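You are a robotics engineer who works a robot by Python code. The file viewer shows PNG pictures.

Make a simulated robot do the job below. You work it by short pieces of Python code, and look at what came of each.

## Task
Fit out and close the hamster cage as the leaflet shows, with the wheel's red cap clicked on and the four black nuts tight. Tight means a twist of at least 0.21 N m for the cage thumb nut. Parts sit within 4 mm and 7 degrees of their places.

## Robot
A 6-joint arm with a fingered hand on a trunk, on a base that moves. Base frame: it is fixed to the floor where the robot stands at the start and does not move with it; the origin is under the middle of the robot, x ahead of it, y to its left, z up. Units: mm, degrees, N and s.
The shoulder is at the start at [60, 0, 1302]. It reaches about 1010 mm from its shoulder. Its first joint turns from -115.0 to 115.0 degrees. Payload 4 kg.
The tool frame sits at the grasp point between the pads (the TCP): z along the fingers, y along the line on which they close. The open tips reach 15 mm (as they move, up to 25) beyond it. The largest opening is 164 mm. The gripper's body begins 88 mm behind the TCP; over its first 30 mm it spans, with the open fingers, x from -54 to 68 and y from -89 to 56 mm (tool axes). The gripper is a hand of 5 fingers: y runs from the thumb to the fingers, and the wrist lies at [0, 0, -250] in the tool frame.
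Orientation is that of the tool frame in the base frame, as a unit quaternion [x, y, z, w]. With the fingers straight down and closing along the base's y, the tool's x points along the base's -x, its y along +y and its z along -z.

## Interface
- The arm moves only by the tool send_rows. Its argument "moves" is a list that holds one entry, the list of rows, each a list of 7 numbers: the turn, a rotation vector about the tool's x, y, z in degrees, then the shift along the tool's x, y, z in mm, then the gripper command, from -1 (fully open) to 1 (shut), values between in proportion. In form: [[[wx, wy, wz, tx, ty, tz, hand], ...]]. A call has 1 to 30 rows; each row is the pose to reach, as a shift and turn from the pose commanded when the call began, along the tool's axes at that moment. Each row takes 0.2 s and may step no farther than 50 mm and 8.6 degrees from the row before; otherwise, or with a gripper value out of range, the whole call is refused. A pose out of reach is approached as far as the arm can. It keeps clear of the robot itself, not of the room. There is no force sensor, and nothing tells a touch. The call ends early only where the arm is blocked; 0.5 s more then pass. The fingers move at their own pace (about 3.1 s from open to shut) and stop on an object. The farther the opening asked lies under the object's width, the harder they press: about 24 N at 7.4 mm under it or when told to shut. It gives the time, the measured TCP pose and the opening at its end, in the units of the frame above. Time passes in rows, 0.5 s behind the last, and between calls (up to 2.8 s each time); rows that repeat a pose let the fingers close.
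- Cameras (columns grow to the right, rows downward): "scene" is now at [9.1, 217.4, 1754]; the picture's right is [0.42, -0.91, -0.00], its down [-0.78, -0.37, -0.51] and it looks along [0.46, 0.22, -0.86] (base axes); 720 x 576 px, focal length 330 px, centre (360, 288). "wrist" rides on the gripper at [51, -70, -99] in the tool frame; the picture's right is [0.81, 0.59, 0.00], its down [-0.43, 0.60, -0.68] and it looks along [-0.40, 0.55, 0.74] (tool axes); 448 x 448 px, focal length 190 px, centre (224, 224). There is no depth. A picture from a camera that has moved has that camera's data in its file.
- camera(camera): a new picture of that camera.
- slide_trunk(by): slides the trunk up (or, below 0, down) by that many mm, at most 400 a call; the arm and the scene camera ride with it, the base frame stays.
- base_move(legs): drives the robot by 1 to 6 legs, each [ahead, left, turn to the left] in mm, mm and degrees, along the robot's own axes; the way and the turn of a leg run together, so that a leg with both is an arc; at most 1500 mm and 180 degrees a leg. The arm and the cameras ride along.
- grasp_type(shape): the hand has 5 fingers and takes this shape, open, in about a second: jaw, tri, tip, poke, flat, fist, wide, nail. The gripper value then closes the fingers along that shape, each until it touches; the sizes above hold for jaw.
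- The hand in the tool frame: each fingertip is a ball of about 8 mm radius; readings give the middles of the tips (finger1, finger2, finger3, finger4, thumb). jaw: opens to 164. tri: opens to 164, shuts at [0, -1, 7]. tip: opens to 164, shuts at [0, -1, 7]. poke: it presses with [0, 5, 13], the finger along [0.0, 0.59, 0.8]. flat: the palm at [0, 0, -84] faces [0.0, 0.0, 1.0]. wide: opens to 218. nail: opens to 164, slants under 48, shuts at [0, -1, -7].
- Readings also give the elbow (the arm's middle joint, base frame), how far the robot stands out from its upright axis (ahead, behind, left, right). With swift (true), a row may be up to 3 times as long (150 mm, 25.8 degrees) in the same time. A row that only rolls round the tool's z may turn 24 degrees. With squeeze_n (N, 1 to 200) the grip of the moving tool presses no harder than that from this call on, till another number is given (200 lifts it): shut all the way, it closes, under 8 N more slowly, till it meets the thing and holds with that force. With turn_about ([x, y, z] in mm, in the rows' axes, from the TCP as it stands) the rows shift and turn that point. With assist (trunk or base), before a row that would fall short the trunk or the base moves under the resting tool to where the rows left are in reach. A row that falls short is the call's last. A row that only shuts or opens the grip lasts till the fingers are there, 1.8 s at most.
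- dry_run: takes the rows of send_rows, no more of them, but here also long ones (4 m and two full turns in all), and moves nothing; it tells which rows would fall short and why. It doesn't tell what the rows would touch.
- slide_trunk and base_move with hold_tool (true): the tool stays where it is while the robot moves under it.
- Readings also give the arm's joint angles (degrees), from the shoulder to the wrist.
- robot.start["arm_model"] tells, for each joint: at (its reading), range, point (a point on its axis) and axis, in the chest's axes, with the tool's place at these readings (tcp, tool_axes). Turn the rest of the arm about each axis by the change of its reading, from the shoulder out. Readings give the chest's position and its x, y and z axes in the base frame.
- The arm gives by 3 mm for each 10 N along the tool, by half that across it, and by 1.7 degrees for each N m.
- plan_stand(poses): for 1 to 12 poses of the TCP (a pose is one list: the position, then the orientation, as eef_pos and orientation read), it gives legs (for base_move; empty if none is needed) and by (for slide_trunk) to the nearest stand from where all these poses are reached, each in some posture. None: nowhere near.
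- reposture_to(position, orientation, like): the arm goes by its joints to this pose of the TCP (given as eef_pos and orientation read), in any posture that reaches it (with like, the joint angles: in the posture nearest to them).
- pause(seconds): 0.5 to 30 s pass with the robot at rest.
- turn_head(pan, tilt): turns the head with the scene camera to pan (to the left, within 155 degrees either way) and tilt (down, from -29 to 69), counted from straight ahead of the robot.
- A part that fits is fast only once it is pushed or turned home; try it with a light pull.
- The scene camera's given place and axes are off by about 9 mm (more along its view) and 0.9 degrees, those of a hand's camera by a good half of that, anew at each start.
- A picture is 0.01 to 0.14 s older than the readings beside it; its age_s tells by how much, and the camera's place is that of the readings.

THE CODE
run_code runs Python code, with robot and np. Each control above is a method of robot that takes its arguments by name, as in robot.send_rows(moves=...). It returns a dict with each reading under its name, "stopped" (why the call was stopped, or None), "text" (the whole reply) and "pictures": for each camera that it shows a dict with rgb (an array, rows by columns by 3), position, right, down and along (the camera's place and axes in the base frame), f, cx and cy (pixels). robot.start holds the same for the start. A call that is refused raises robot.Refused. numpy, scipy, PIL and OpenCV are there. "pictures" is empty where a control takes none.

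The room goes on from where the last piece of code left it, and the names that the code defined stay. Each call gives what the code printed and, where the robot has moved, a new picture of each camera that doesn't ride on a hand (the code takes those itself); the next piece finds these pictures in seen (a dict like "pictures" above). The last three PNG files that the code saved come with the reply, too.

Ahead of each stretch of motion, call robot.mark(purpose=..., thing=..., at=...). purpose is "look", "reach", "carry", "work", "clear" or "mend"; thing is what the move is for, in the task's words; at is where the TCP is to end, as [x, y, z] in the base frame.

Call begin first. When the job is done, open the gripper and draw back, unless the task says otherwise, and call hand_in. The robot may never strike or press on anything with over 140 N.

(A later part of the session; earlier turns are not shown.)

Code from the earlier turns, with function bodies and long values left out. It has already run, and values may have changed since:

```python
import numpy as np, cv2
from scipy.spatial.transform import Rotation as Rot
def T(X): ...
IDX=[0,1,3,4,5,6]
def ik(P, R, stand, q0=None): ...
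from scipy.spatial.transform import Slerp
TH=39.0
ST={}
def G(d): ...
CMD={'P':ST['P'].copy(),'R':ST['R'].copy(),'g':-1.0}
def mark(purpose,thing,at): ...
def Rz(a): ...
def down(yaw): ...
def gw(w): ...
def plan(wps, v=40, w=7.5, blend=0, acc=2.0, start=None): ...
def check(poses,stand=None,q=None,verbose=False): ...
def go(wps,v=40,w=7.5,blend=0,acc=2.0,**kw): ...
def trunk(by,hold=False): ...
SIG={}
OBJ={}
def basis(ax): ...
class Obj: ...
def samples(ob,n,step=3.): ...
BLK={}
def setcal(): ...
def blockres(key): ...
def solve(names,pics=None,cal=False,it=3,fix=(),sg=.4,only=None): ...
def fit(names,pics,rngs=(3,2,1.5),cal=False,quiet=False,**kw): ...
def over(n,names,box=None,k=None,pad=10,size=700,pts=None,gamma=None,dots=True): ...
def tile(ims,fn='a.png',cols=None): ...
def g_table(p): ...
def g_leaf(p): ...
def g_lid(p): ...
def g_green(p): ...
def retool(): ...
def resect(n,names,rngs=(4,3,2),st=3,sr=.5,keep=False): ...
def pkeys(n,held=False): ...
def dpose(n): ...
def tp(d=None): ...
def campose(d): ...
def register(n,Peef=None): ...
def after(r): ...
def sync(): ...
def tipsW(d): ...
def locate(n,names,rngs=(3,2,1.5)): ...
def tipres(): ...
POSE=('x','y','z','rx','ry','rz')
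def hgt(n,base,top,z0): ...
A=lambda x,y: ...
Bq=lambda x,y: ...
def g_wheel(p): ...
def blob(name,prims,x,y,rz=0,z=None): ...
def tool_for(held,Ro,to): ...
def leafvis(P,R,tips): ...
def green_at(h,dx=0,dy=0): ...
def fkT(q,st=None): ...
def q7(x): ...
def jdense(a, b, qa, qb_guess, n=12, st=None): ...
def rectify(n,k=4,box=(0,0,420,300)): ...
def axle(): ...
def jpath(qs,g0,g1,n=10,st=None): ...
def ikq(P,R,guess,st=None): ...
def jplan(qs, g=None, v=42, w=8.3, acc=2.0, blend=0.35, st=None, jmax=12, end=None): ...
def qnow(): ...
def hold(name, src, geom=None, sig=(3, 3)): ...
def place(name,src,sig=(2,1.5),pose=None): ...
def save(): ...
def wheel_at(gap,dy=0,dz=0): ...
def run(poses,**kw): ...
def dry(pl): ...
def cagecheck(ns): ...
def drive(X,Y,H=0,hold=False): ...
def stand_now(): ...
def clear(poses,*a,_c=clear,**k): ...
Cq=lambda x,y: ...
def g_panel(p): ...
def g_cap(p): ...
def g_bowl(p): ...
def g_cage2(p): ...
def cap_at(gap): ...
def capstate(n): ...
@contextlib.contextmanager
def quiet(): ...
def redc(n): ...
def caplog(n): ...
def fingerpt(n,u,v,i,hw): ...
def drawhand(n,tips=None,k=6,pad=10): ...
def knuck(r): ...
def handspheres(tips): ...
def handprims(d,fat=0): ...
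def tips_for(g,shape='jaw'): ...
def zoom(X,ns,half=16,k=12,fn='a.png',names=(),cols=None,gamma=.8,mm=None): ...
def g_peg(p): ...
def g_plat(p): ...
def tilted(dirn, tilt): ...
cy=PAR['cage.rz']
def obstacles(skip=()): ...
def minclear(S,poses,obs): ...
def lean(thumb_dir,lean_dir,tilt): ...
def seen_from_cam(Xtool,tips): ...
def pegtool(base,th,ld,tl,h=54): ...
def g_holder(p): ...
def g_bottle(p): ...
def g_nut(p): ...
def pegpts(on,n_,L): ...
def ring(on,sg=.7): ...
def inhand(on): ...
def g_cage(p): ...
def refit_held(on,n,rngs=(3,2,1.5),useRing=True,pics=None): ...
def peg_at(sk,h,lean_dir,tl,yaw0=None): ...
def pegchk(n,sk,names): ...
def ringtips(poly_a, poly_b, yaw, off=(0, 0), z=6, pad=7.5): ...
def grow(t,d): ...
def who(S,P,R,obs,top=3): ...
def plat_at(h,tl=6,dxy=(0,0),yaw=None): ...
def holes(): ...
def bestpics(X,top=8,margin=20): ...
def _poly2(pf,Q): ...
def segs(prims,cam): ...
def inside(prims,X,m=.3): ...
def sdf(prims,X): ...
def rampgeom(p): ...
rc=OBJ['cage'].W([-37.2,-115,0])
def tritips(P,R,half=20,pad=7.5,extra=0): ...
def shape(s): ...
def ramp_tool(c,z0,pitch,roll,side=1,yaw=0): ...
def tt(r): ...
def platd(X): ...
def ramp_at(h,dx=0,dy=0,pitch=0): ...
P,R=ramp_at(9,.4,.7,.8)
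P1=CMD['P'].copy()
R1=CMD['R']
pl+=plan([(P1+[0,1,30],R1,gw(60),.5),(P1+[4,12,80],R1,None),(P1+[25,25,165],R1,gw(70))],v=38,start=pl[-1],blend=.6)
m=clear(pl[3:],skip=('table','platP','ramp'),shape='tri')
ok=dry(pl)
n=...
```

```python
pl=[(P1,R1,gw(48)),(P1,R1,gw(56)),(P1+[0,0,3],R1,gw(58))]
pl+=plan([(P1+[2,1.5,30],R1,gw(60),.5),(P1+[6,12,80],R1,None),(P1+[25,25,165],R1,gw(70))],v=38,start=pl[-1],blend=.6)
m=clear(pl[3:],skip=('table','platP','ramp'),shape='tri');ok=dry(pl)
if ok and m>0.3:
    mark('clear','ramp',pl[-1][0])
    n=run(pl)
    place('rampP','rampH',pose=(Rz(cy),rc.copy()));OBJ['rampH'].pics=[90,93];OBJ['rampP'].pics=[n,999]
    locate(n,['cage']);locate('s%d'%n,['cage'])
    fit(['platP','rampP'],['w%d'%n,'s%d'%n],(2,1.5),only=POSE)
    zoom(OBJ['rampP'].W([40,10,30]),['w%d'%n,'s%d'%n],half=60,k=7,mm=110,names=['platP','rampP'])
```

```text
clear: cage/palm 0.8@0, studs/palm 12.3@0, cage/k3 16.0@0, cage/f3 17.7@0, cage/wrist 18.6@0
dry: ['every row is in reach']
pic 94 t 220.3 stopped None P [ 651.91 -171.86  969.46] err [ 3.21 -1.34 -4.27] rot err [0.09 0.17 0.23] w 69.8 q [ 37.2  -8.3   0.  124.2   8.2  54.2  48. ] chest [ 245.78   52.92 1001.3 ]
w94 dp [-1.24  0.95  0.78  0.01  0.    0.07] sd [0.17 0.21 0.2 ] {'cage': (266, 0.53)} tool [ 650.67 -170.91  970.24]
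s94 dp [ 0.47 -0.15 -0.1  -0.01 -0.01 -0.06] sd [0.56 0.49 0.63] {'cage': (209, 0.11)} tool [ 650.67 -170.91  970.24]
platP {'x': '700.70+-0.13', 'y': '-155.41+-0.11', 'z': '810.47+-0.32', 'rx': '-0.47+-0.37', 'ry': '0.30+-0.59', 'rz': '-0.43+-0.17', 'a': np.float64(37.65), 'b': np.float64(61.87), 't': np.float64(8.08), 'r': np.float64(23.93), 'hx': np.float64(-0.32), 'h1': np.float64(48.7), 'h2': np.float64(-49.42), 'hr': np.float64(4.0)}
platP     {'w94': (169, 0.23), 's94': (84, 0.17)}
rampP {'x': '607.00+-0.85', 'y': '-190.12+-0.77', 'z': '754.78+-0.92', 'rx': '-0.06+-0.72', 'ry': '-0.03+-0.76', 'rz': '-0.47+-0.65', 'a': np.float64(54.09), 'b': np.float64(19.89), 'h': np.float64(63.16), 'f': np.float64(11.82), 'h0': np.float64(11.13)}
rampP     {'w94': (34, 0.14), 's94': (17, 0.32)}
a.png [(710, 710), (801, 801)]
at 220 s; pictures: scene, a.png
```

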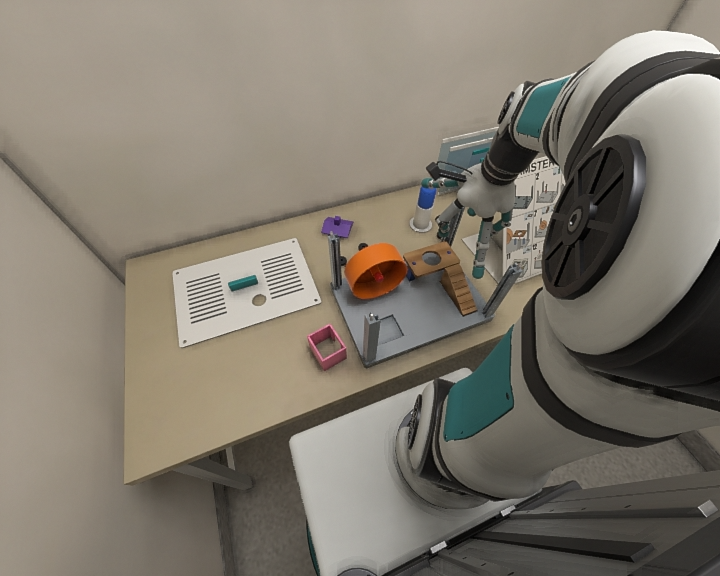

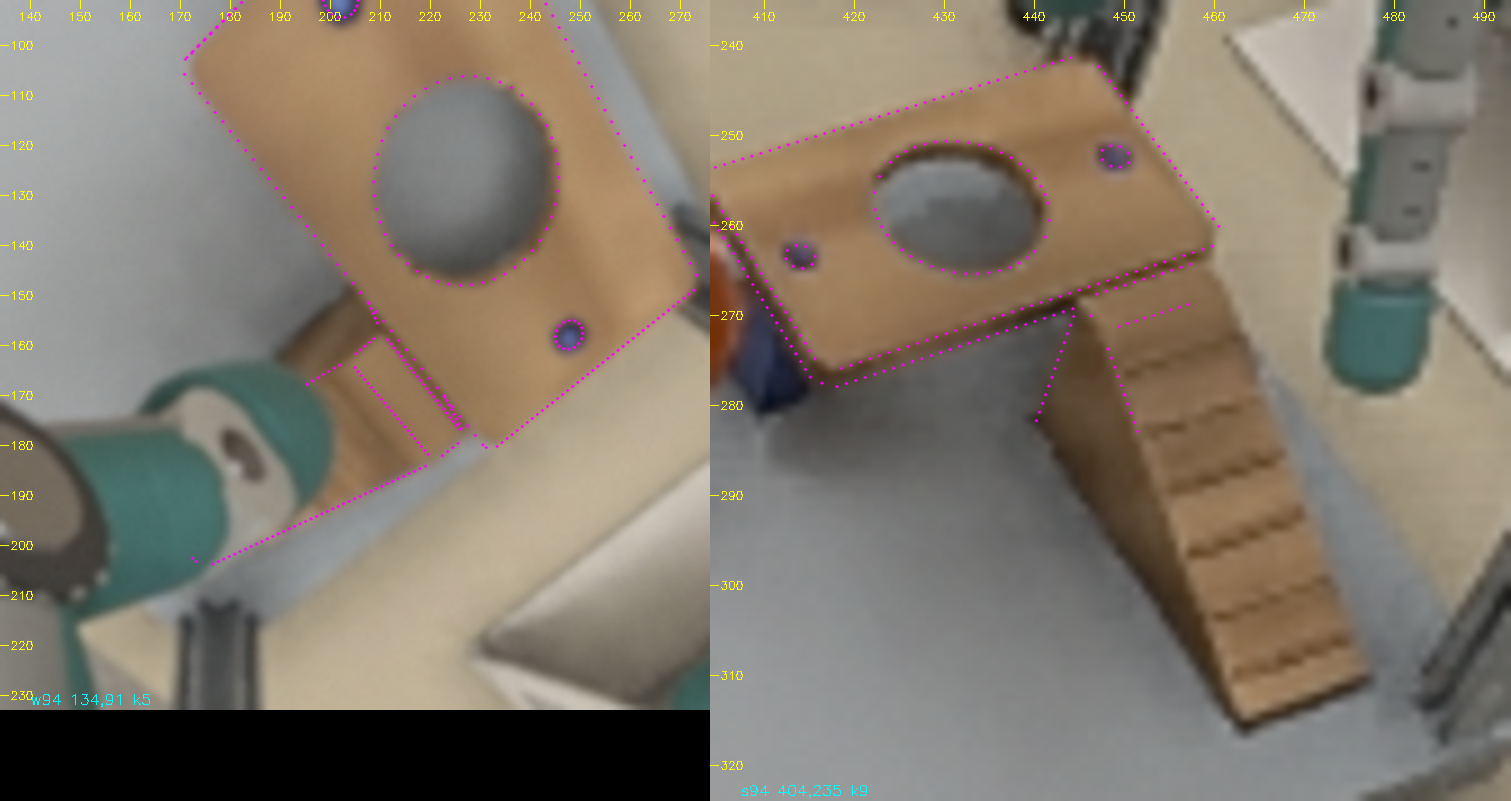

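```python
save()
print(stand_now(), robot.start['arm_model'] if isinstance(robot.start['arm_model'],str) else [(j.get('range'),j.get('point')) for j in robot.start['arm_model']['joints']] if 'joints' in robot.start['arm_model'] else robot.start['arm_model'])
for k in ('bowl','rack','L1','L2','S1','S2','leaf','wall'): print(k,np.round(OBJ[k].pose()[1],1),[tuple(np.round(x,1) if not isinstance(x,str) else x for x in p) for p in OBJ[k].geom(OBJ[k].p())][:3])
for b in bestpics(np.array([861.6,-659.4,755]),12): print(b)
for b in bestpics(np.array([960,-492,800]),12): print(b)
```

```text
(np.float64(245.7768506893225), np.float64(52.92135358471556), np.float64(0.10000000000000142), np.float64(1001.3)) {'at': [19.93, 22.81, 0.0, 120.02, 0.0, 37.16, -109.93], 'range': [[-112.0, 112.0], [-18.0, 155.0], [0.0, 0.0], [2.0, 147.0], [-164.0, 164.0], [-81.0, 81.0], [-172.0, 172.0]], 'point': [[58.5, -0.4, -99.6], [58.4, -0.4, 0.4], [96.9, -14.4, 98.0], [220.4, -59.3, 310.6], [323.1, -96.5, 231.2], [479.5, -153.1, 12.3], [479.6, -153.1, -57.7]], 'axis': [[0.0012, 0.0003, -1.0], [0.3409, 0.9401, 0.0007], [0.0, 0.0, 0.0], [0.3409, 0.9401, 0.0007], [0.5689, -0.2057, -0.7962], [0.3409, 0.9401, 0.0007], [0.0014, 0.0002, -1.0]], 'slides': [False, False, False, False, False, False, False], 'tcp': [479.9, -153.0, -237.7], 'tool_axes': [[-1.0, 0.0, -0.0014], [0.0, 1.0, 0.0002], [0.0014, 0.0002, -1.0]]}
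bowl [ 861.6 -659.4  740.1] [('tube', array([ 0.,  0., 19.]), array([ 0.,  0., 22.]), np.float64(27.8), np.float64(25.8)), ('scyl', array([0, 0, 0]), array([ 0.,  0., 19.]), np.float64(23.8))]
rack [ 965.  -492.   739.4] [('sbox', array([-80, -62,   0]), array([80, 62, 50]))]
L1 [1024.4 -490.5  911. ] [('sbox', array([  -2. , -149.5, -168. ]), array([  2. , 149.5,   0. ])), ('line', array([   0. , -149.5,   -8. ]), array([   0. , -149.5, -160. ])), ('line', array([  0. , 149.5,  -8. ]), array([   0. ,  149.5, -160. ]))]
L2 [ 981.8 -492.   911. ] [('sbox', array([  -2. , -149.5, -168. ]), array([  2. , 149.5,   0. ])), ('line', array([   0. , -149.5,   -8. ]), array([   0. , -149.5, -160. ])), ('line', array([  0. , 149.5,  -8. ]), array([   0. ,  149.5, -160. ]))]
S1 [ 945.6 -492.2  911. ] [('sbox', array([  -2.,  -99., -168.]), array([ 2., 99.,  0.])), ('line', array([  0., -99.,  -8.]), array([   0.,  -99., -160.])), ('line', array([ 0., 99., -8.]), array([   0.,   99., -160.]))]
S2 [ 907.6 -493.   911. ] [('sbox', array([  -2.,  -99., -168.]), array([ 2., 99.,  0.])), ('line', array([  0., -99.,  -8.]), array([   0.,  -99., -160.])), ('line', array([ 0., 99., -8.]), array([   0.,   99., -160.]))]
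leaf [ 595.8 -322.6  745.3] [('sbox', array([   0. , -420.2,    0. ]), array([  3. ,   0. , 300.6])), ('line', array([0, 0, 0]), array([   0. , -420.2,    0. ]), array([   0. , -420.2,  300.6]), array([  0. ,   0. , 300.6]), array([0, 0, 0]))]
wall [1065.     0.   739.4] [('sbox', array([    0, -2000,  -700]), array([ 100, 2000, 1500]))]
(1.9, 'w35', [396.0, 143.0], [884.0, -754.0, 858.0])
(1.89, 'w36', [397.0, 144.0], [884.0, -755.0, 857.0])
(1.81, 'w32', [402.0, 148.0], [887.0, -763.0, 860.0])
(1.78, 'w33', [398.0, 154.0], [883.0, -765.0, 860.0])
(1.77, 'w34', [397.0, 154.0], [883.0, -765.0, 860.0])
(1.45, 'w31', [364.0, 135.0], [883.0, -764.0, 892.0])
(0.69, 'w30', [282.0, 101.0], [869.0, -761.0, 1077.0])
(0.53, 'w6', [145.0, 352.0], [456.0, -471.0, 857.0])
(0.53, 'w5', [145.0, 354.0], [456.0, -471.0, 855.0])
(0.53, 'w4', [145.0, 352.0], [457.0, -470.0, 859.0])
(0.52, 'w38', [57.0, 99.0], [612.0, -444.0, 1186.0])
(0.52, 'w37', [259.0, 100.0], [842.0, -756.0, 1186.0])
(1.02, 'w36', [399.0, 345.0], [884.0, -755.0, 857.0])
(1.02, 'w35', [398.0, 345.0], [884.0, -754.0, 858.0])
(1.0, 'w32', [402.0, 343.0], [887.0, -763.0, 860.0])
(0.98, 'w34', [398.0, 342.0], [883.0, -765.0, 860.0])
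(0.98, 'w33', [398.0, 342.0], [883.0, -765.0, 860.0])
(0.88, 'w31', [379.0, 312.0], [883.0, -764.0, 892.0])
(0.62, 'w65', [422.0, 145.0], [891.0, -69.0, 975.0])
(0.53, 'w30', [310.0, 215.0], [869.0, -761.0, 1077.0])
(0.5, 'w6', [237.0, 389.0], [456.0, -471.0, 857.0])
(0.5, 'w5', [238.0, 391.0], [456.0, -471.0, 855.0])
(0.5, 'w4', [237.0, 388.0], [457.0, -470.0, 859.0])
(0.49, 'w94', [422.0, 184.0], [683.0, -89.0, 1080.0])
at 220 s; pictures: none, as the robot has not moved
```

```python
print(T([*G('s31')['xyh'][:2],0]),G('s31')['xyh'][2]-TH,G('s31')['chest'],G('s31')['q'])
tile([over('w30',['bowl'],(200,40,448,330),3,gamma=.8),over('w31',['bowl'],(280,70,448,400),3,gamma=.8),over('w35',[],(320,80,448,420),3,gamma=.8)])
```

```text
[ 269.34 -383.72    0.  ] -0.7000000000000028 [ 272.29 -382.62 1252.  ] [ 26.7  84.8   0.   40.5   0.   54.6 -99.1]
a.png [(744, 870), (504, 990), (384, 1020)]
at 220 s; pictures: a.png
```

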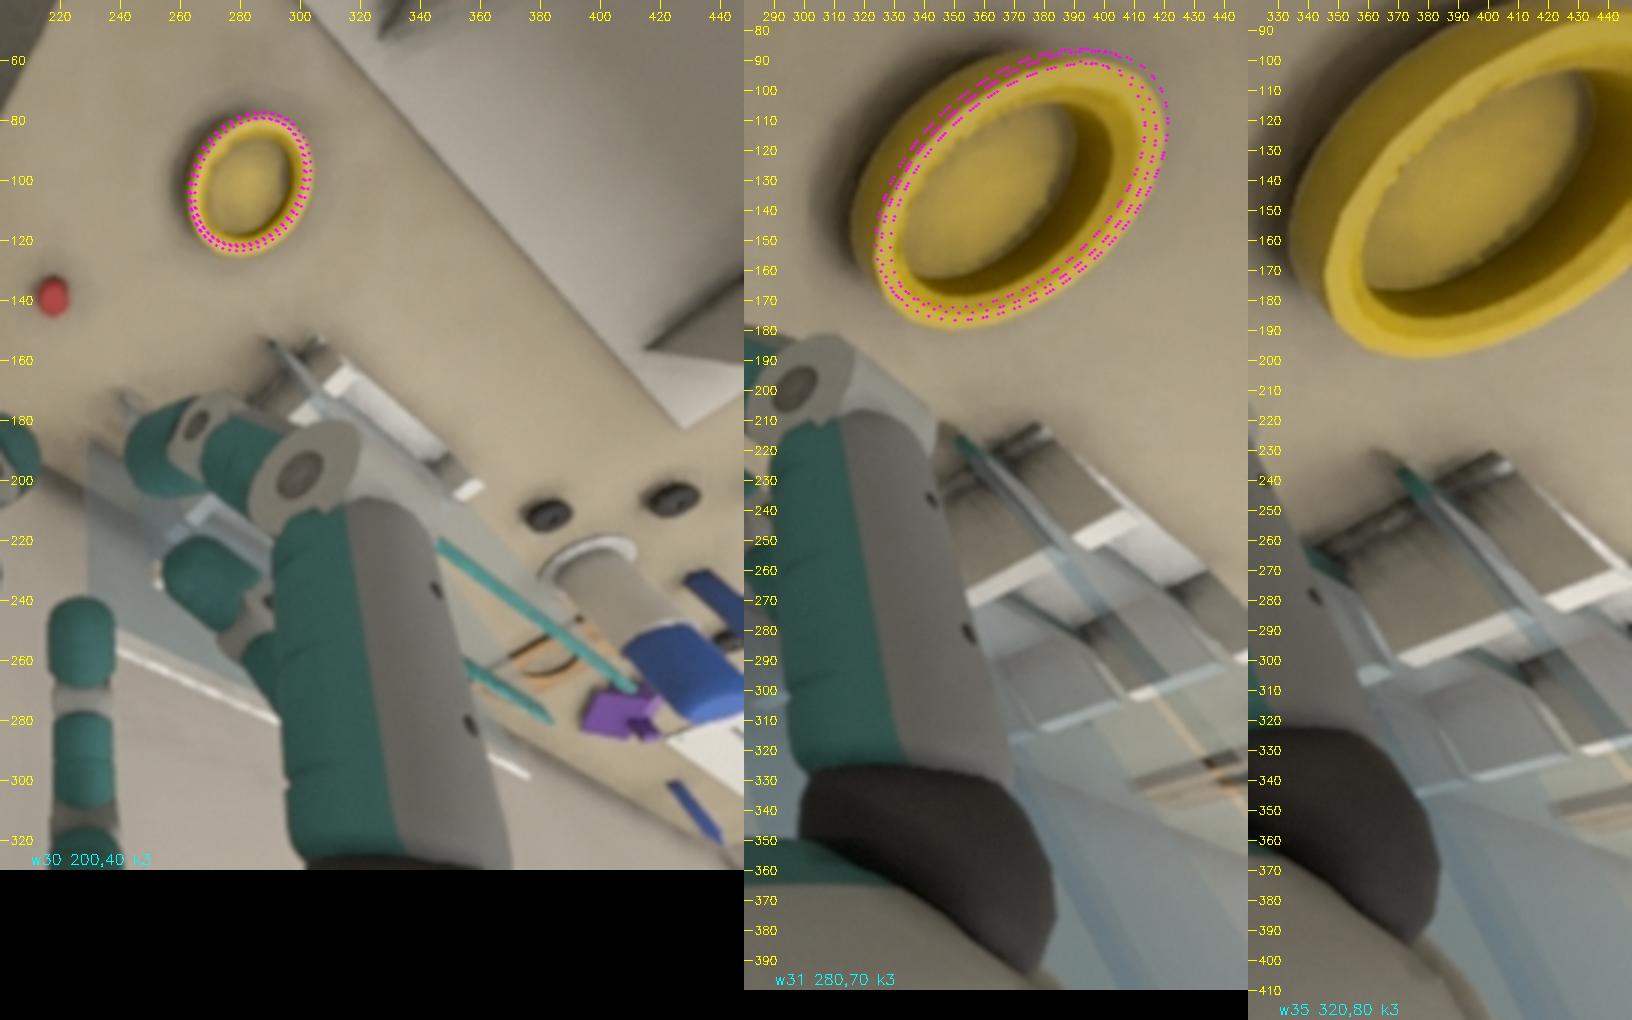

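```python
def bowlgeom(p): return [('tube',(0,0,p.z0),(0,0,p.h),p.r,p.ri),('scyl',(0,0,0),(0,0,p.z0+2),p.ri+.5)]
def bowlgeom(p): return [('circ',(0,0,p.h),(0,0,1),p.r),('circ',(0,0,p.h),(0,0,1),p.ri),('circ',(0,0,p.z0),(0,0,1),p.r),('sil',(0,0,p.z0),(0,0,p.h),p.r),('scyl',(0,0,0),(0,0,p.z0+2),22.5),('scyl',(0,0,p.z0),(0,0,p.h-.3),p.r)]
for k in [k for k in BLK if k[0]=='bowl']: del BLK[k]
Obj('bowl',bowlgeom,dict(x=(861.6,3),y=(-659.4,3),z='table.z',r=(28,2),ri=(22,2),h=(25,4),z0=(7,4)),pics=[0,999])
fit(['bowl'],['w30','w31','w32','w35'],(5,3,2,1.5),fix=('table.z',))
tile([over('w30',['bowl'],(245,60,320,140),8,gamma=.8),over('w31',['bowl'],(295,70,440,200),5,gamma=.8),over('w6',['bowl'],(120,330,170,375),12,gamma=.8)])
```

```text
bowl {'x': '863.74+-0.04', 'y': '-661.12+-0.18', 'z': np.float64(740.1), 'r': '27.11+-0.05', 'ri': '22.85+-0.05', 'h': '26.15+-0.19', 'z0': '10.94+-0.23'}
bowl     {'w30': (62, 0.85), 'w31': (130, 0.67), 'w32': (145, 0.35), 'w35': (156, 0.78)}
a.png [(600, 640), (725, 650), (600, 540)]
at 220 s; pictures: a.png
```

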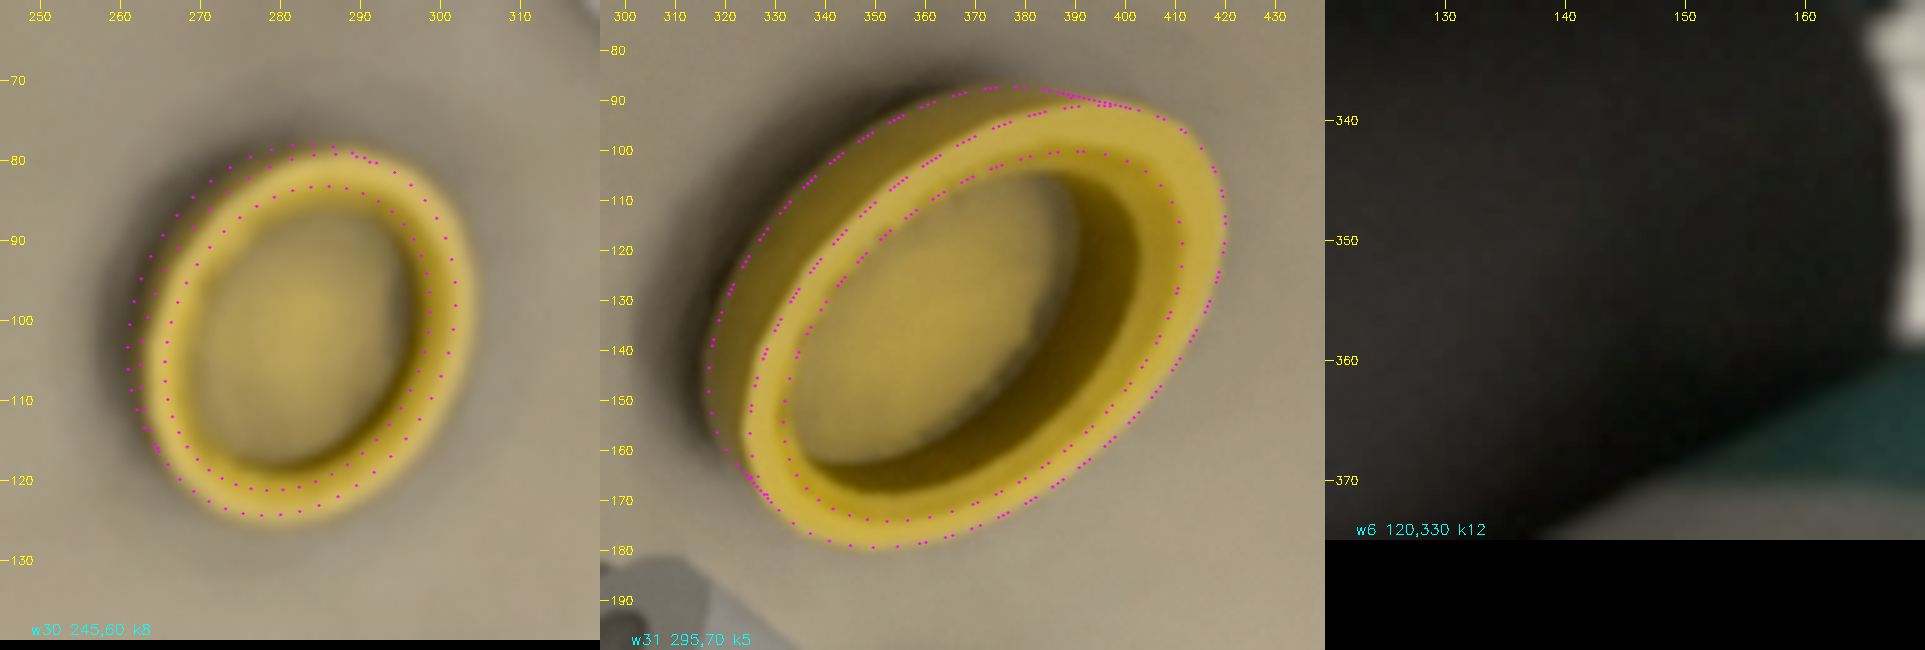

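```python
KEY={'bowl':(863,-661,766),'bowlup':(860,-600,1000),'plat':(701,-155,835),'platup':(701,-155,1000),'house':(591,156,785),'houseup':(591,100,1030),'hplace':(586,16,800),'roof':(950,10,785),'roofup':(900,10,1000),
'L1':(1024,-490,890),'L1up':(1000,-450,1110),'S2':(907,-493,890),'S2up':(907,-450,1110),'front':(535.5,-77,905),'frontup':(535.5,-77,1110),'back':(748,-74,905),'left':(640,81,905),'leftup':(640,81,1110),'right':(644,-232,905),'rightup':(644,-232,1110)}
lo=np.array([-112,-18,2,-164,-81,-172]);hi=np.array([112,155,147,164,81,172])
def evalstand(st,keys=KEY,show=False):
    out={}
    for k,P in keys.items():
        P=np.array(P,float);j1=-np.degrees(np.arctan2(P[1]-st[1],P[0]-st[0]-58))+st[2]
        q,e=ik(P,down(st[2]-j1+90),st,q7([j1,40,90,0,50,-90]));x=q[IDX]
        m=min((x-lo)[[1,2,4]].min(),(hi-x)[[1,2,4]].min())
        out[k]=(round(float(e)),round(float(m)))
    return out
for st in [(270,-380,0,1250),(270,-330,0,1250),(270,-330,0,1200),(250,-330,0,1200),(270,-300,0,1200),(270,-300,0,1150),(285,-300,0,1230)]:
    o=evalstand(st);print(st,{k:v for k,v in o.items() if v[0]>0 or v[1]<8})
    q,e=ik(np.array(KEY['bowl'],float),down(90),st,q7([26,80,40,0,55,-99]))
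    clear([(np.array(KEY['bowl'],float),down(90),gw(75))],stand=st,q=q,skip=('table','bowl'),thr=60)
```

```text
(270, -380, 0, 1250) {'roof': (3, 10)}
clear: S2/k3 3.5@0, S2/f3 4.5@0, S2/palm 26.2@0, leaf/arm 29.0@0, S1/k3 33.1@0, S1/f3 34.1@0, rack/k3 43.8@0, rack/f3 44.0@0, S2/wrist 44.1@0, leaf/wrist 48.8@0, S1/palm 51.6@0, L2/k4 58.0@0, L2/f4 59.0@0
(270, -330, 0, 1250) {}
clear: S2/k3 3.5@0, S2/f3 4.5@0, S2/palm 26.2@0, leaf/arm 26.5@0, S1/k3 33.1@0, S1/f3 34.1@0, rack/k3 43.8@0, rack/f3 44.0@0, S2/wrist 44.1@0, leaf/wrist 48.8@0, S1/palm 51.6@0, L2/k4 58.0@0, L2/f4 59.0@0
(270, -330, 0, 1200) {'L1up': (0, 5), 'front': (0, 6), 'frontup': (0, 7), 'right': (0, 7)}
clear: S2/k3 3.5@0, S2/f3 4.5@0, leaf/arm 24.5@0, S2/palm 26.2@0, S1/k3 33.1@0, S1/f3 34.1@0, rack/k3 43.8@0, rack/f3 44.0@0, S2/wrist 44.1@0, leaf/wrist 48.8@0, S1/palm 51.6@0, L2/k4 58.0@0, L2/f4 59.0@0
(250, -330, 0, 1200) {'L1up': (0, 1)}
clear: S2/k3 3.5@0, S2/f3 4.5@0, leaf/arm 21.2@0, S2/palm 26.2@0, S1/k3 33.1@0, S1/f3 34.1@0, rack/k3 43.8@0, rack/f3 44.0@0, S2/wrist 44.1@0, leaf/wrist 48.8@0, S1/palm 51.6@0, L2/k4 58.0@0, L2/f4 59.0@0
(270, -300, 0, 1200) {'L1up': (0, 4), 'front': (0, 2), 'frontup': (0, 3), 'right': (0, 5), 'rightup': (0, 6)}
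clear: S2/k3 3.5@0, S2/f3 4.5@0, leaf/arm 22.5@0, S2/palm 26.2@0, S1/k3 33.1@0, S1/f3 34.1@0, rack/k3 43.8@0, rack/f3 44.0@0, S2/wrist 44.1@0, leaf/wrist 48.8@0, S1/palm 51.6@0, L2/k4 58.0@0, L2/f4 59.0@0
(270, -300, 0, 1150) {'L1up': (5, 0), 'front': (0, 2), 'frontup': (3, 0), 'right': (0, 5), 'rightup': (0, 2)}
clear: S2/k3 3.5@0, S2/f3 4.5@0, leaf/arm 19.8@0, S2/palm 26.2@0, S1/k3 33.1@0, S1/f3 34.1@0, rack/k3 43.8@0, rack/f3 44.0@0, S2/wrist 44.1@0, leaf/wrist 48.8@0, S1/palm 51.6@0, L2/k4 58.0@0, L2/f4 59.0@0
(285, -300, 0, 1230) {'front': (0, 2), 'frontup': (0, 4), 'right': (0, 4), 'rightup': (0, 7)}
clear: S2/k3 3.5@0, S2/f3 4.5@0, leaf/arm 26.2@0, S2/palm 26.2@0, S1/k3 33.1@0, S1/f3 34.1@0, rack/k3 43.8@0, rack/f3 44.0@0, S2/wrist 44.1@0, leaf/wrist 48.8@0, S1/palm 51.6@0, L2/k4 58.0@0, L2/f4 59.0@0
at 220 s; pictures: none, as the robot has not moved
```

```python
Pb=OBJ['bowl'].W([0,0,26])
mark('reach','yellow bowl',Pb)
trunk(245)
drive(265,-330,0)
n=shape('jaw');sync()
locate('s%d'%n,['cage','table','leaf']);locate(n,['leaf','cage','table'])
tile([over('w%d'%n,['leaf','cage','bowl','S1','S2'],(0,0,448,448),2,gamma=.8)])
```

```text
pic 95 t 223.8 stopped None P [ 652.48 -170.36 1213.9 ] err [ 3.78  0.16 -4.83] rot err [0.03 0.19 0.12] w 69.8 q [ 37.2  -8.2   0.  124.3   8.2  54.   48.1] chest [ 245.74   53.98 1246.5 ]
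leg [  19.  -381.2   -0.1]
pic 96 t 226.3 stopped None P [ 671.46 -553.66 1214.68] err [  22.76 -383.15   -4.05] rot err [ 0.12  0.13 -0.06] w 70.2 q [ 37.2  -8.2   0.  124.2   8.3  54.1  48. ] chest [ 265.58 -326.24 1246.4 ]
base [ 265.61 -328.58] -0.10000000000000142
pic 97 t 227.2 stopped None P [ 671.37 -555.38 1214.76] err [-0.09 -1.72  0.09] rot err [0.04 0.04 0.02] w 158.7 q [ 37.2  -8.2   0.  124.2   8.2  54.1  48. ] chest [ 266.3  -328.36 1246.5 ]
[[ 86.2 -28.1   7. ]
 [ 52.   72.    6.8]
 [-52.6  71.1   6.8]
 [-85.7 -28.3   7.5]
 [ -0.1 -89.    7.5]]
s97 dp [ 0.37 -0.02 -0.35 -0.02  0.01 -0.  ] sd [0.53 0.44 0.44] {'cage': (257, 0.18), 'table': (90, 0.1), 'leaf': (83, 0.13)} tool [ 671.37 -555.38 1214.76]
w97 dp [-1.49  0.35 -1.68  0.04  0.02 -0.  ] sd [0.3  0.39 0.36] {'leaf': (120, 0.28), 'cage': (41, 0.21), 'table': (48, 0.15)} tool [ 669.88 -555.03 1213.08]
a.png [(896, 896)]
at 227 s; pictures: scene, a.png
```

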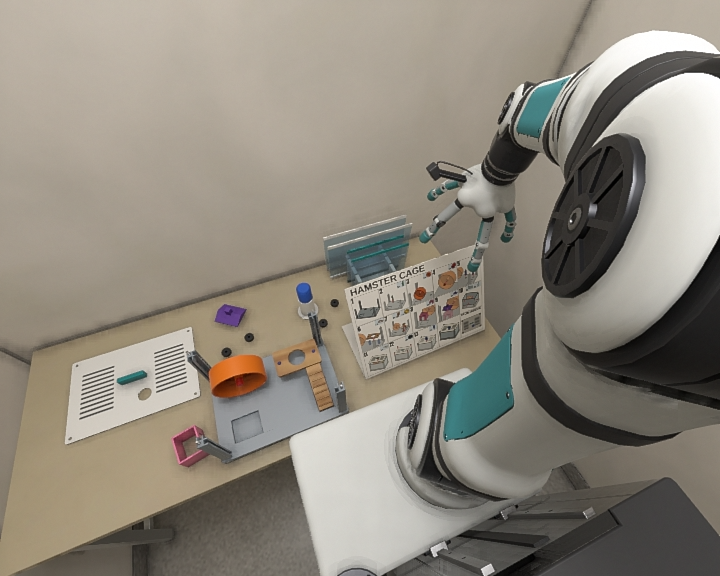

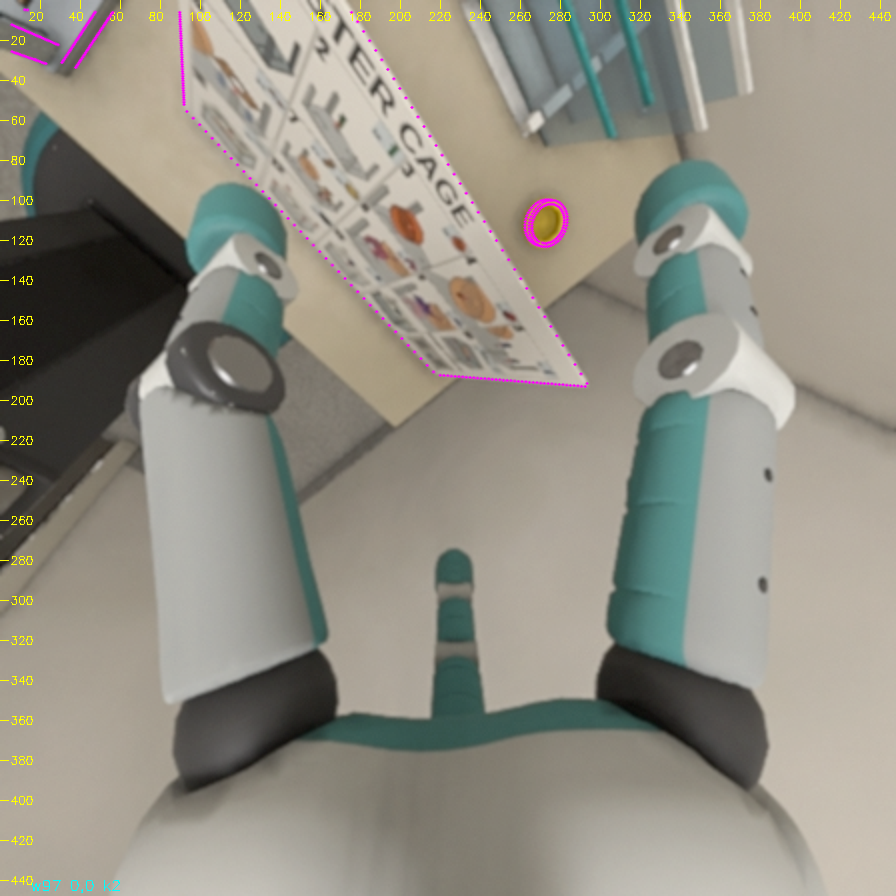

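```python
Rg=down(-15);Pg=OBJ['bowl'].W([0,0,20+6.5])
P0=CMD['P'].copy();R0=CMD['R'];Rm=Slerp([0,1],Rot.from_matrix([R0,Rg]))
wps=[(np.array([830,-650,1130]),Rm(.75).as_matrix(),gw(100)),(Pg+[-3,-8,230],Rg,gw(80)),(Pg+[0,-2,100],Rg,gw(76)),(Pg+[0,0,38],Rg,gw(76),.6)]
pl=plan(wps,v=44,blend=.8)
m=clear(pl,skip=('table',));ok=dry(pl);check(pl)
clear([(Pg,Rg,gw(76))],skip=('table',),q=ikq(Pg,Rg,q7([26,80,40,0,55,0])),thr=40)
if ok and m>12:
    n=run(pl)
    for k in [k for k in BLK if k[0]=='bowl']: del BLK[k]
    fit(['bowl'],['w30','w31','w32','w35','w97','w%d'%n],(3,2,1.5),fix=('table.z',),pp=['w30','w31','w32','w35','w%d'%n])
    print(tp()[0],OBJ['bowl'].W([0,0,26.5]))
    tile([over('w%d'%n,['bowl','leaf'],(0,0,448,448),2,gamma=.8),over('w%d'%n,['bowl'],(160,110,290,240),6,gamma=.8)])
```

```text
clear: leaf/kth 22.2@11.5, leaf/th 23.2@11.5
dry: ['every row is in reach']
18 rows; max err 0.0 qmin [ 31.56  -6.71  71.15  -0.08  40.13 -17.09] qmax [ 36.96  68.77 123.2    8.23  59.81  46.24] max step 6.915197446911762 end [ 31.56  68.77  71.15  -0.08  40.13 -16.6 ]
clear: bowl/f1 12.4@0, bowl/f2 12.4@0, bowl/f3 12.4@0, bowl/f4 12.4@0, bowl/th 12.4@0, S2/palm 25.8@0, leaf/arm 26.5@0, S2/k1 36.8@0, S2/k2 37.0@0, S1/k2 37.6@0, S2/f1 37.8@0, S2/f2 38.0@0, S1/f2 38.6@0, rack/f1 38.9@0
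pic 98 t 232.1 stopped None P [ 862.13 -662.28  804.82] err [-1.61 -1.15  0.22] rot err [-0.05  0.02  0.11] w 76.6 q [ 31.8  68.1   0.   72.1  -0.2  39.6 -16.7] chest [ 267.2  -329.48 1246.3 ]
bowl {'x': '863.13+-0.26', 'y': '-660.41+-0.30', 'z': np.float64(740.1), 'r': '27.79+-0.08', 'ri': '23.58+-0.07', 'h': '24.30+-0.45', 'z0': '8.77+-0.49'}
bowl     {'w30': (55, 0.63), 'w31': (139, 0.16), 'w32': (148, 0.23), 'w35': (157, 0.19), 'w97': (47, 0.51), 'w98': (103, 0.16)}
[ 862.73 -663.38  803.98] [ 863.13 -660.41  766.6 ]
a.png [(896, 896), (780, 780)]
at 232 s; pictures: scene, a.png
```

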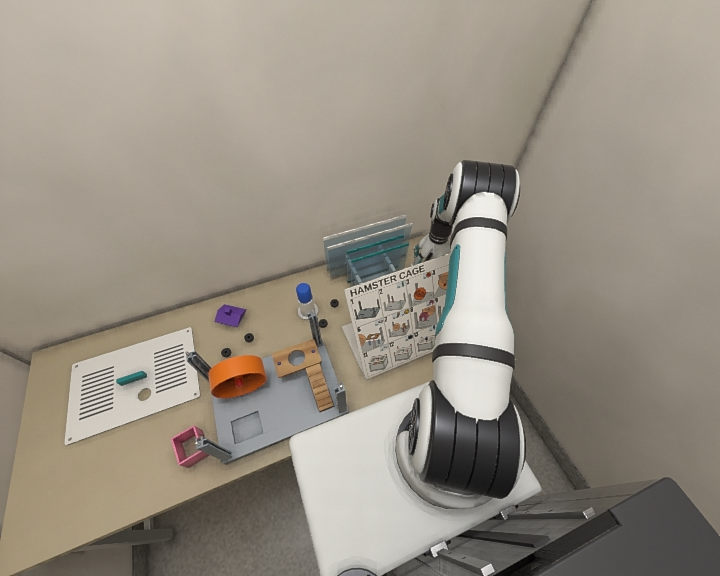

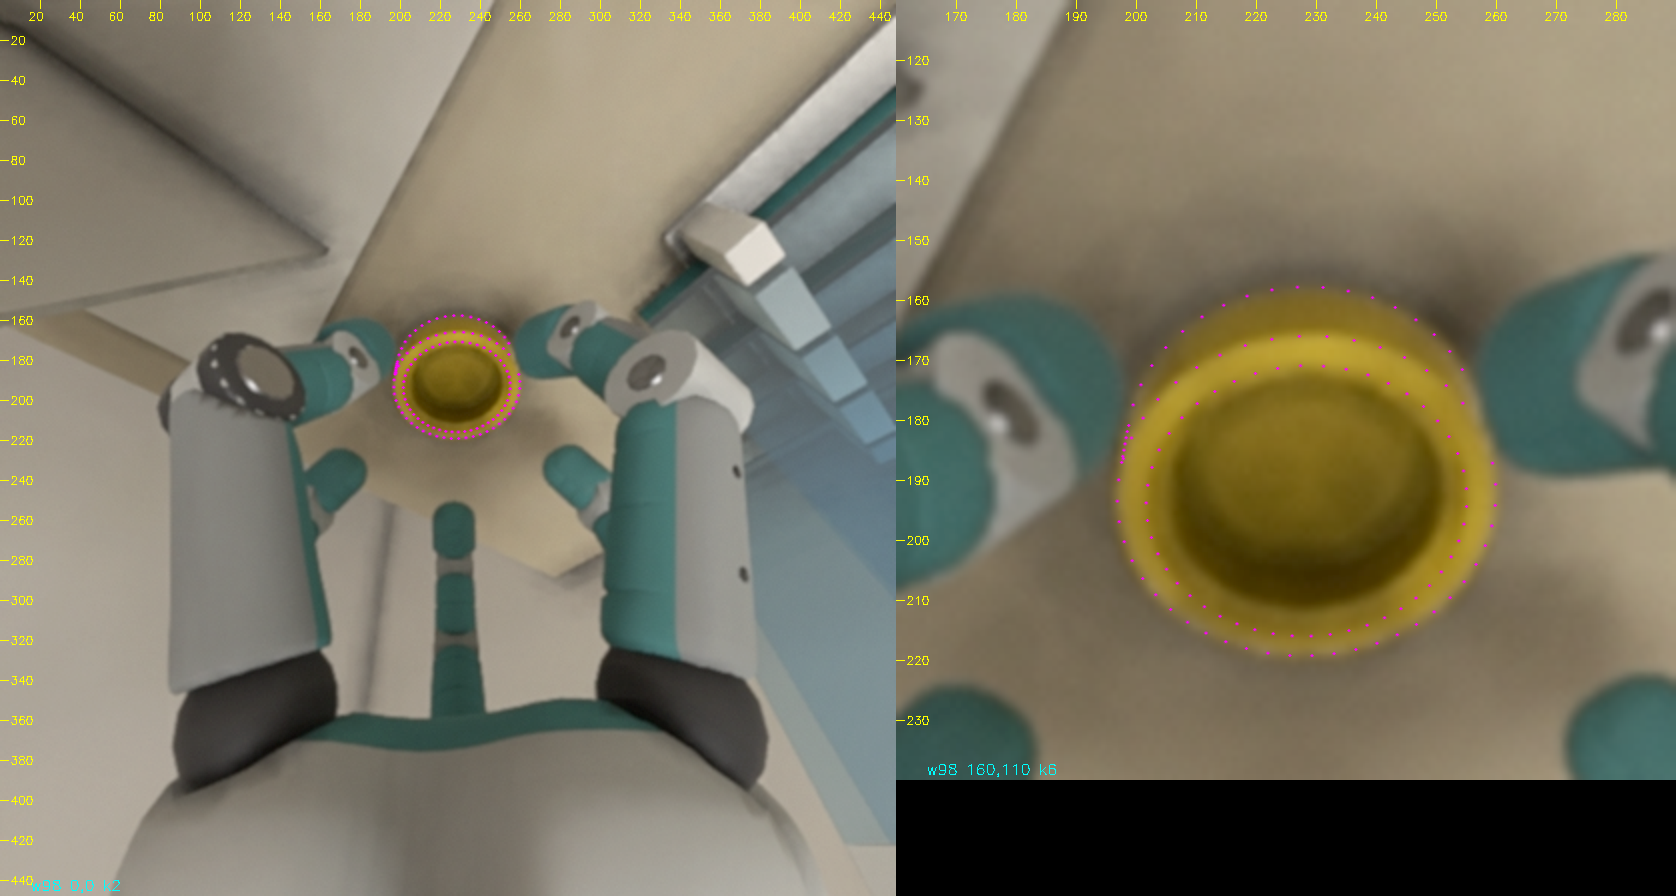

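```python
Pg=OBJ['bowl'].W([0,0,18.5+6.5]);dev=tp()[0]-CMD['P']
n=go([(Pg-dev*[.7,.7,0],Rg,gw(72))],v=13)
locate(n,['bowl']);off=tp()[0]-Pg;print('off',off)
if np.abs(off).max()<2.6:
    n=run([(CMD['P'],CMD['R'],gw(w_)) for w_ in (65,59,55,52,49,48)],squeeze_n=14)
    print(ST['tips'])
tile([over('w%d'%n,['bowl'],(150,150,310,310),6,gamma=.8)])
```

```text
pic 99 t 233.8 stopped None P [ 863.67 -657.67  765.94] err [-0.17  1.16  0.84] rot err [-0.02  0.15  0.11] w 73.2 q [ 31.4  73.1   0.   68.7  -0.3  38.  -16.3] chest [ 267.28 -329.54 1246.3 ]
w99 dp [-0.14 -1.92 -0.51  0.01  0.01  0.  ] sd [0.09 0.12 0.16] {'bowl': (120, 0.16)} tool [ 863.53 -659.58  765.43]
off [0.4  0.82 0.33]
pic 100 t 236.1 stopped None P [ 863.64 -657.83  765.62] err [-0.19  0.99  0.53] rot err [-0.    0.17  0.12] w 54.5 q [ 31.5  73.2   0.   68.7  -0.2  38.  -16.3] chest [ 267.28 -329.54 1246.2 ]
[[ 31.5  -9.9   5.4]
 [ 19.9  27.2   5.9]
 [-20.   26.9   4.8]
 [-32.  -10.2   6.3]
 [ -0.6 -32.8   5.5]]
a.png [(960, 960)]
at 236 s; pictures: scene, a.png
```

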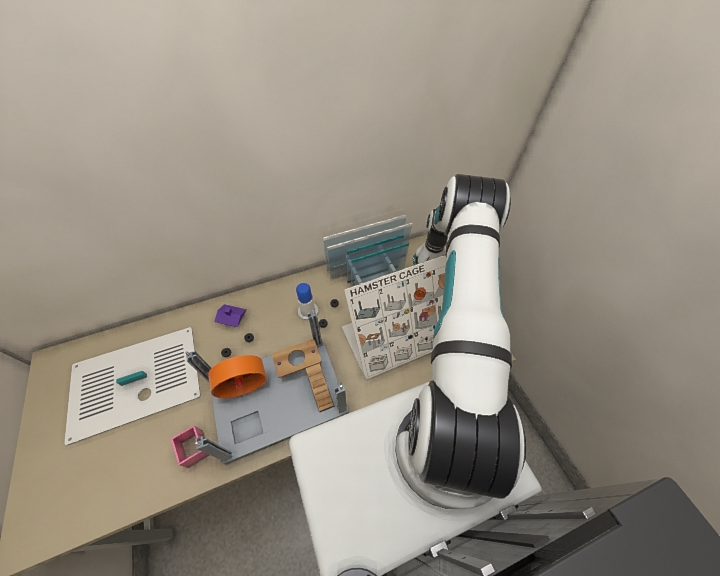

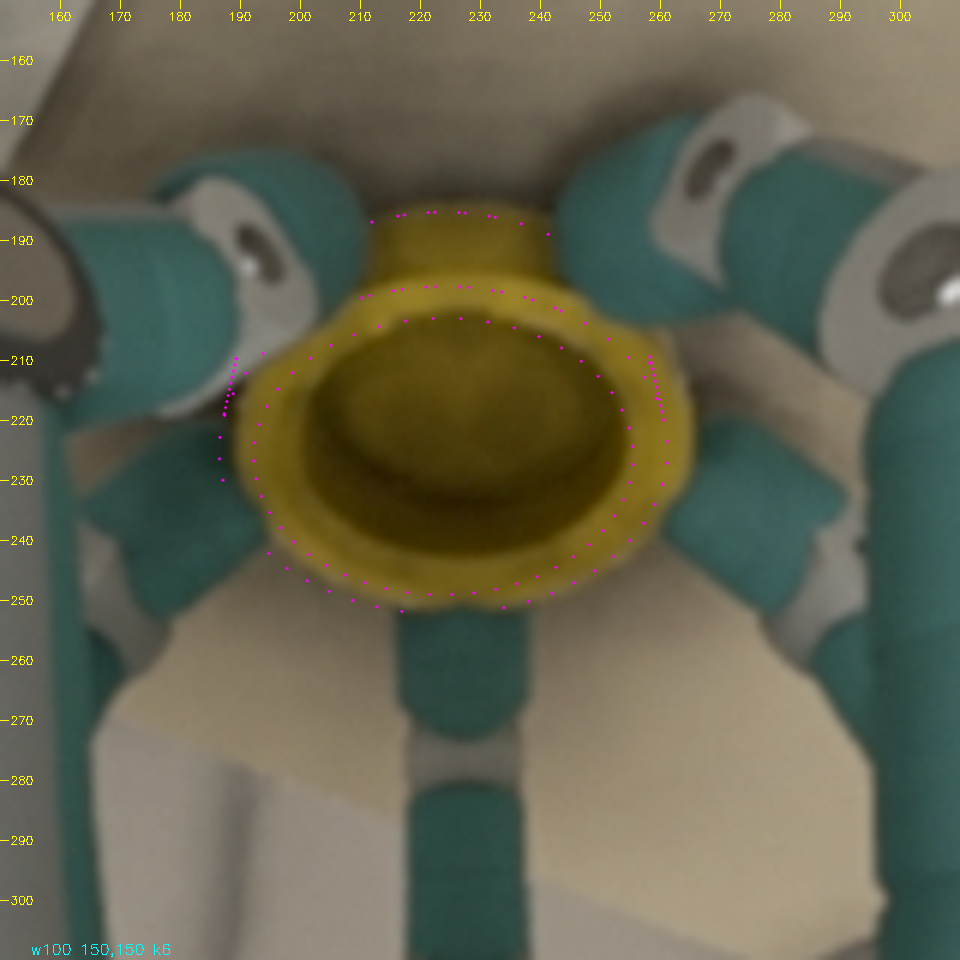

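```python
hold('bowlH','bowl',sig=(2,1.5));SIG['bowlH.rz']=0
fit(['bowlH'],['w100'],(3,2,1.5),only=POSE);inhand('bowlH')
hc=OBJ['platP'].W([0,0,8.08]);print(hc)
def bowl_at(h,psi=12):
    R,t=OBJ['bowlH'].pose();P_,R_=tp();tl=R_.T@(t-P_);Rt=down(psi);return hc+[0,0,h-8.8]-Rt@tl,Rt
Ph,Rh=bowl_at(22)
P0=CMD['P'].copy();R0=CMD['R']
wps=[(P0+[-2,-5,50],R0,None,.5),(P0+[-3,-6,215],R0),(np.array([860,-480,1030]),down(-8)),(np.array([820,-230,1030]),down(4)),(Ph+[0,0,150],Rh),(Ph+[0,0,50],Rh,None,.8),(Ph,Rh,None,.45)]
pl=plan(wps,v=44,blend=.9)
m=clear(pl,held='bowlH',tips=ST['tips'],skip=('table',));ok=dry(pl[:30]);check(pl)
if ok and m>8 and len(pl)<=30:
    mark('carry','yellow bowl',bowl_at(0)[0])
    n=run(pl);print(ST['tips'])
    locate(n,['cage','platP'])
    fit(['bowlH'],['w%d'%n],(2,1.5),only=POSE);inhand('bowlH');print(OBJ['bowlH'].W([0,0,8.8])-hc,tp()[0]-CMD['P'])
    tile([over('w%d'%n,['bowlH','platP'],(120,100,340,320),4,gamma=.8),over('s%d'%n,['bowlH','platP'],(255,300,345,390),10,gamma=.8)])
```

```text
bowlH {'x': '-2.40+-0.40', 'y': '-1.45+-0.38', 'z': '22.65+-0.43', 'rx': '-0.58+-0.41', 'ry': '-2.90+-0.50', 'r': np.float64(27.79), 'ri': np.float64(23.58), 'h': np.float64(24.3), 'z0': np.float64(8.77)}
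bowlH     {'w100': (62, 0.36)}
bowlH world origin [ 861.56 -659.79  742.98] axis [0.   0.05 1.  ] tilt from vertical 3.0 | in tool [-2.4  -1.45 22.65] axis [ 0.05 -0.01 -1.  ] tilt 2.9
[ 700.74 -155.34  818.55]
clear: platP/held 20.7@26, platP/f4 21.3@26, platP/th 22.1@26, peg1P/f4 22.2@26, platP/f2 22.3@26, platP/f1 22.6@26, platP/f3 23.1@26, S2/palm 24.4@0, leaf/cam 24.4@4, rampP/th 24.8@26
dry: ['every row is in reach']
27 rows; max err 0.0 qmin [-25.37  20.92  68.57  -0.08  16.17 -16.95] qmax [ 31.89  73.01 125.62   0.06  50.18  13.23] max step 5.339852766045453 end [-25.37  42.25 121.65   0.06  16.17  13.21]
pic 101 t 242.6 stopped None P [ 702.38 -151.03  853.66] err [ 0.72  1.66 -0.73] rot err [ 0.14  0.35 -0.24] w 54.1 q [-24.9  42.1   0.  121.7   0.7  16.4  12.5] chest [ 267.48 -326.75 1246.2 ]
[[ 30.8  -9.4   6.6]
 [ 19.6  26.8   4.6]
 [-20.   26.9   4.8]
 [-31.1 -10.8   5.8]
 [ -0.1 -32.3   5.8]]
w101 dp [-0.55 -1.42 -0.72 -0.03 -0.    0.03] sd [0.11 0.09 0.18] {'cage': (108, 0.22), 'platP': (85, 0.36)} tool [ 701.82 -152.46  852.94]
bowlH {'x': '-3.02+-0.39', 'y': '-0.82+-0.39', 'z': '23.62+-0.42', 'rx': '-0.63+-0.42', 'ry': '-3.06+-0.51', 'r': np.float64(27.79), 'ri': np.float64(23.58), 'h': np.float64(24.3), 'z0': np.float64(8.77)}
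bowlH     {'w101': (61, 0.61)}
bowlH world origin [ 701.49 -155.54  829.31] axis [-0.02  0.05  1.  ] tilt from vertical 2.9 | in tool [-3.02 -0.82 23.62] axis [ 0.05 -0.01 -1.  ] tilt 3.1
[ 0.59  0.22 19.55] [ 0.17  0.23 -1.45]
a.png [(880, 880), (900, 900)]
at 243 s; pictures: scene, a.png
```

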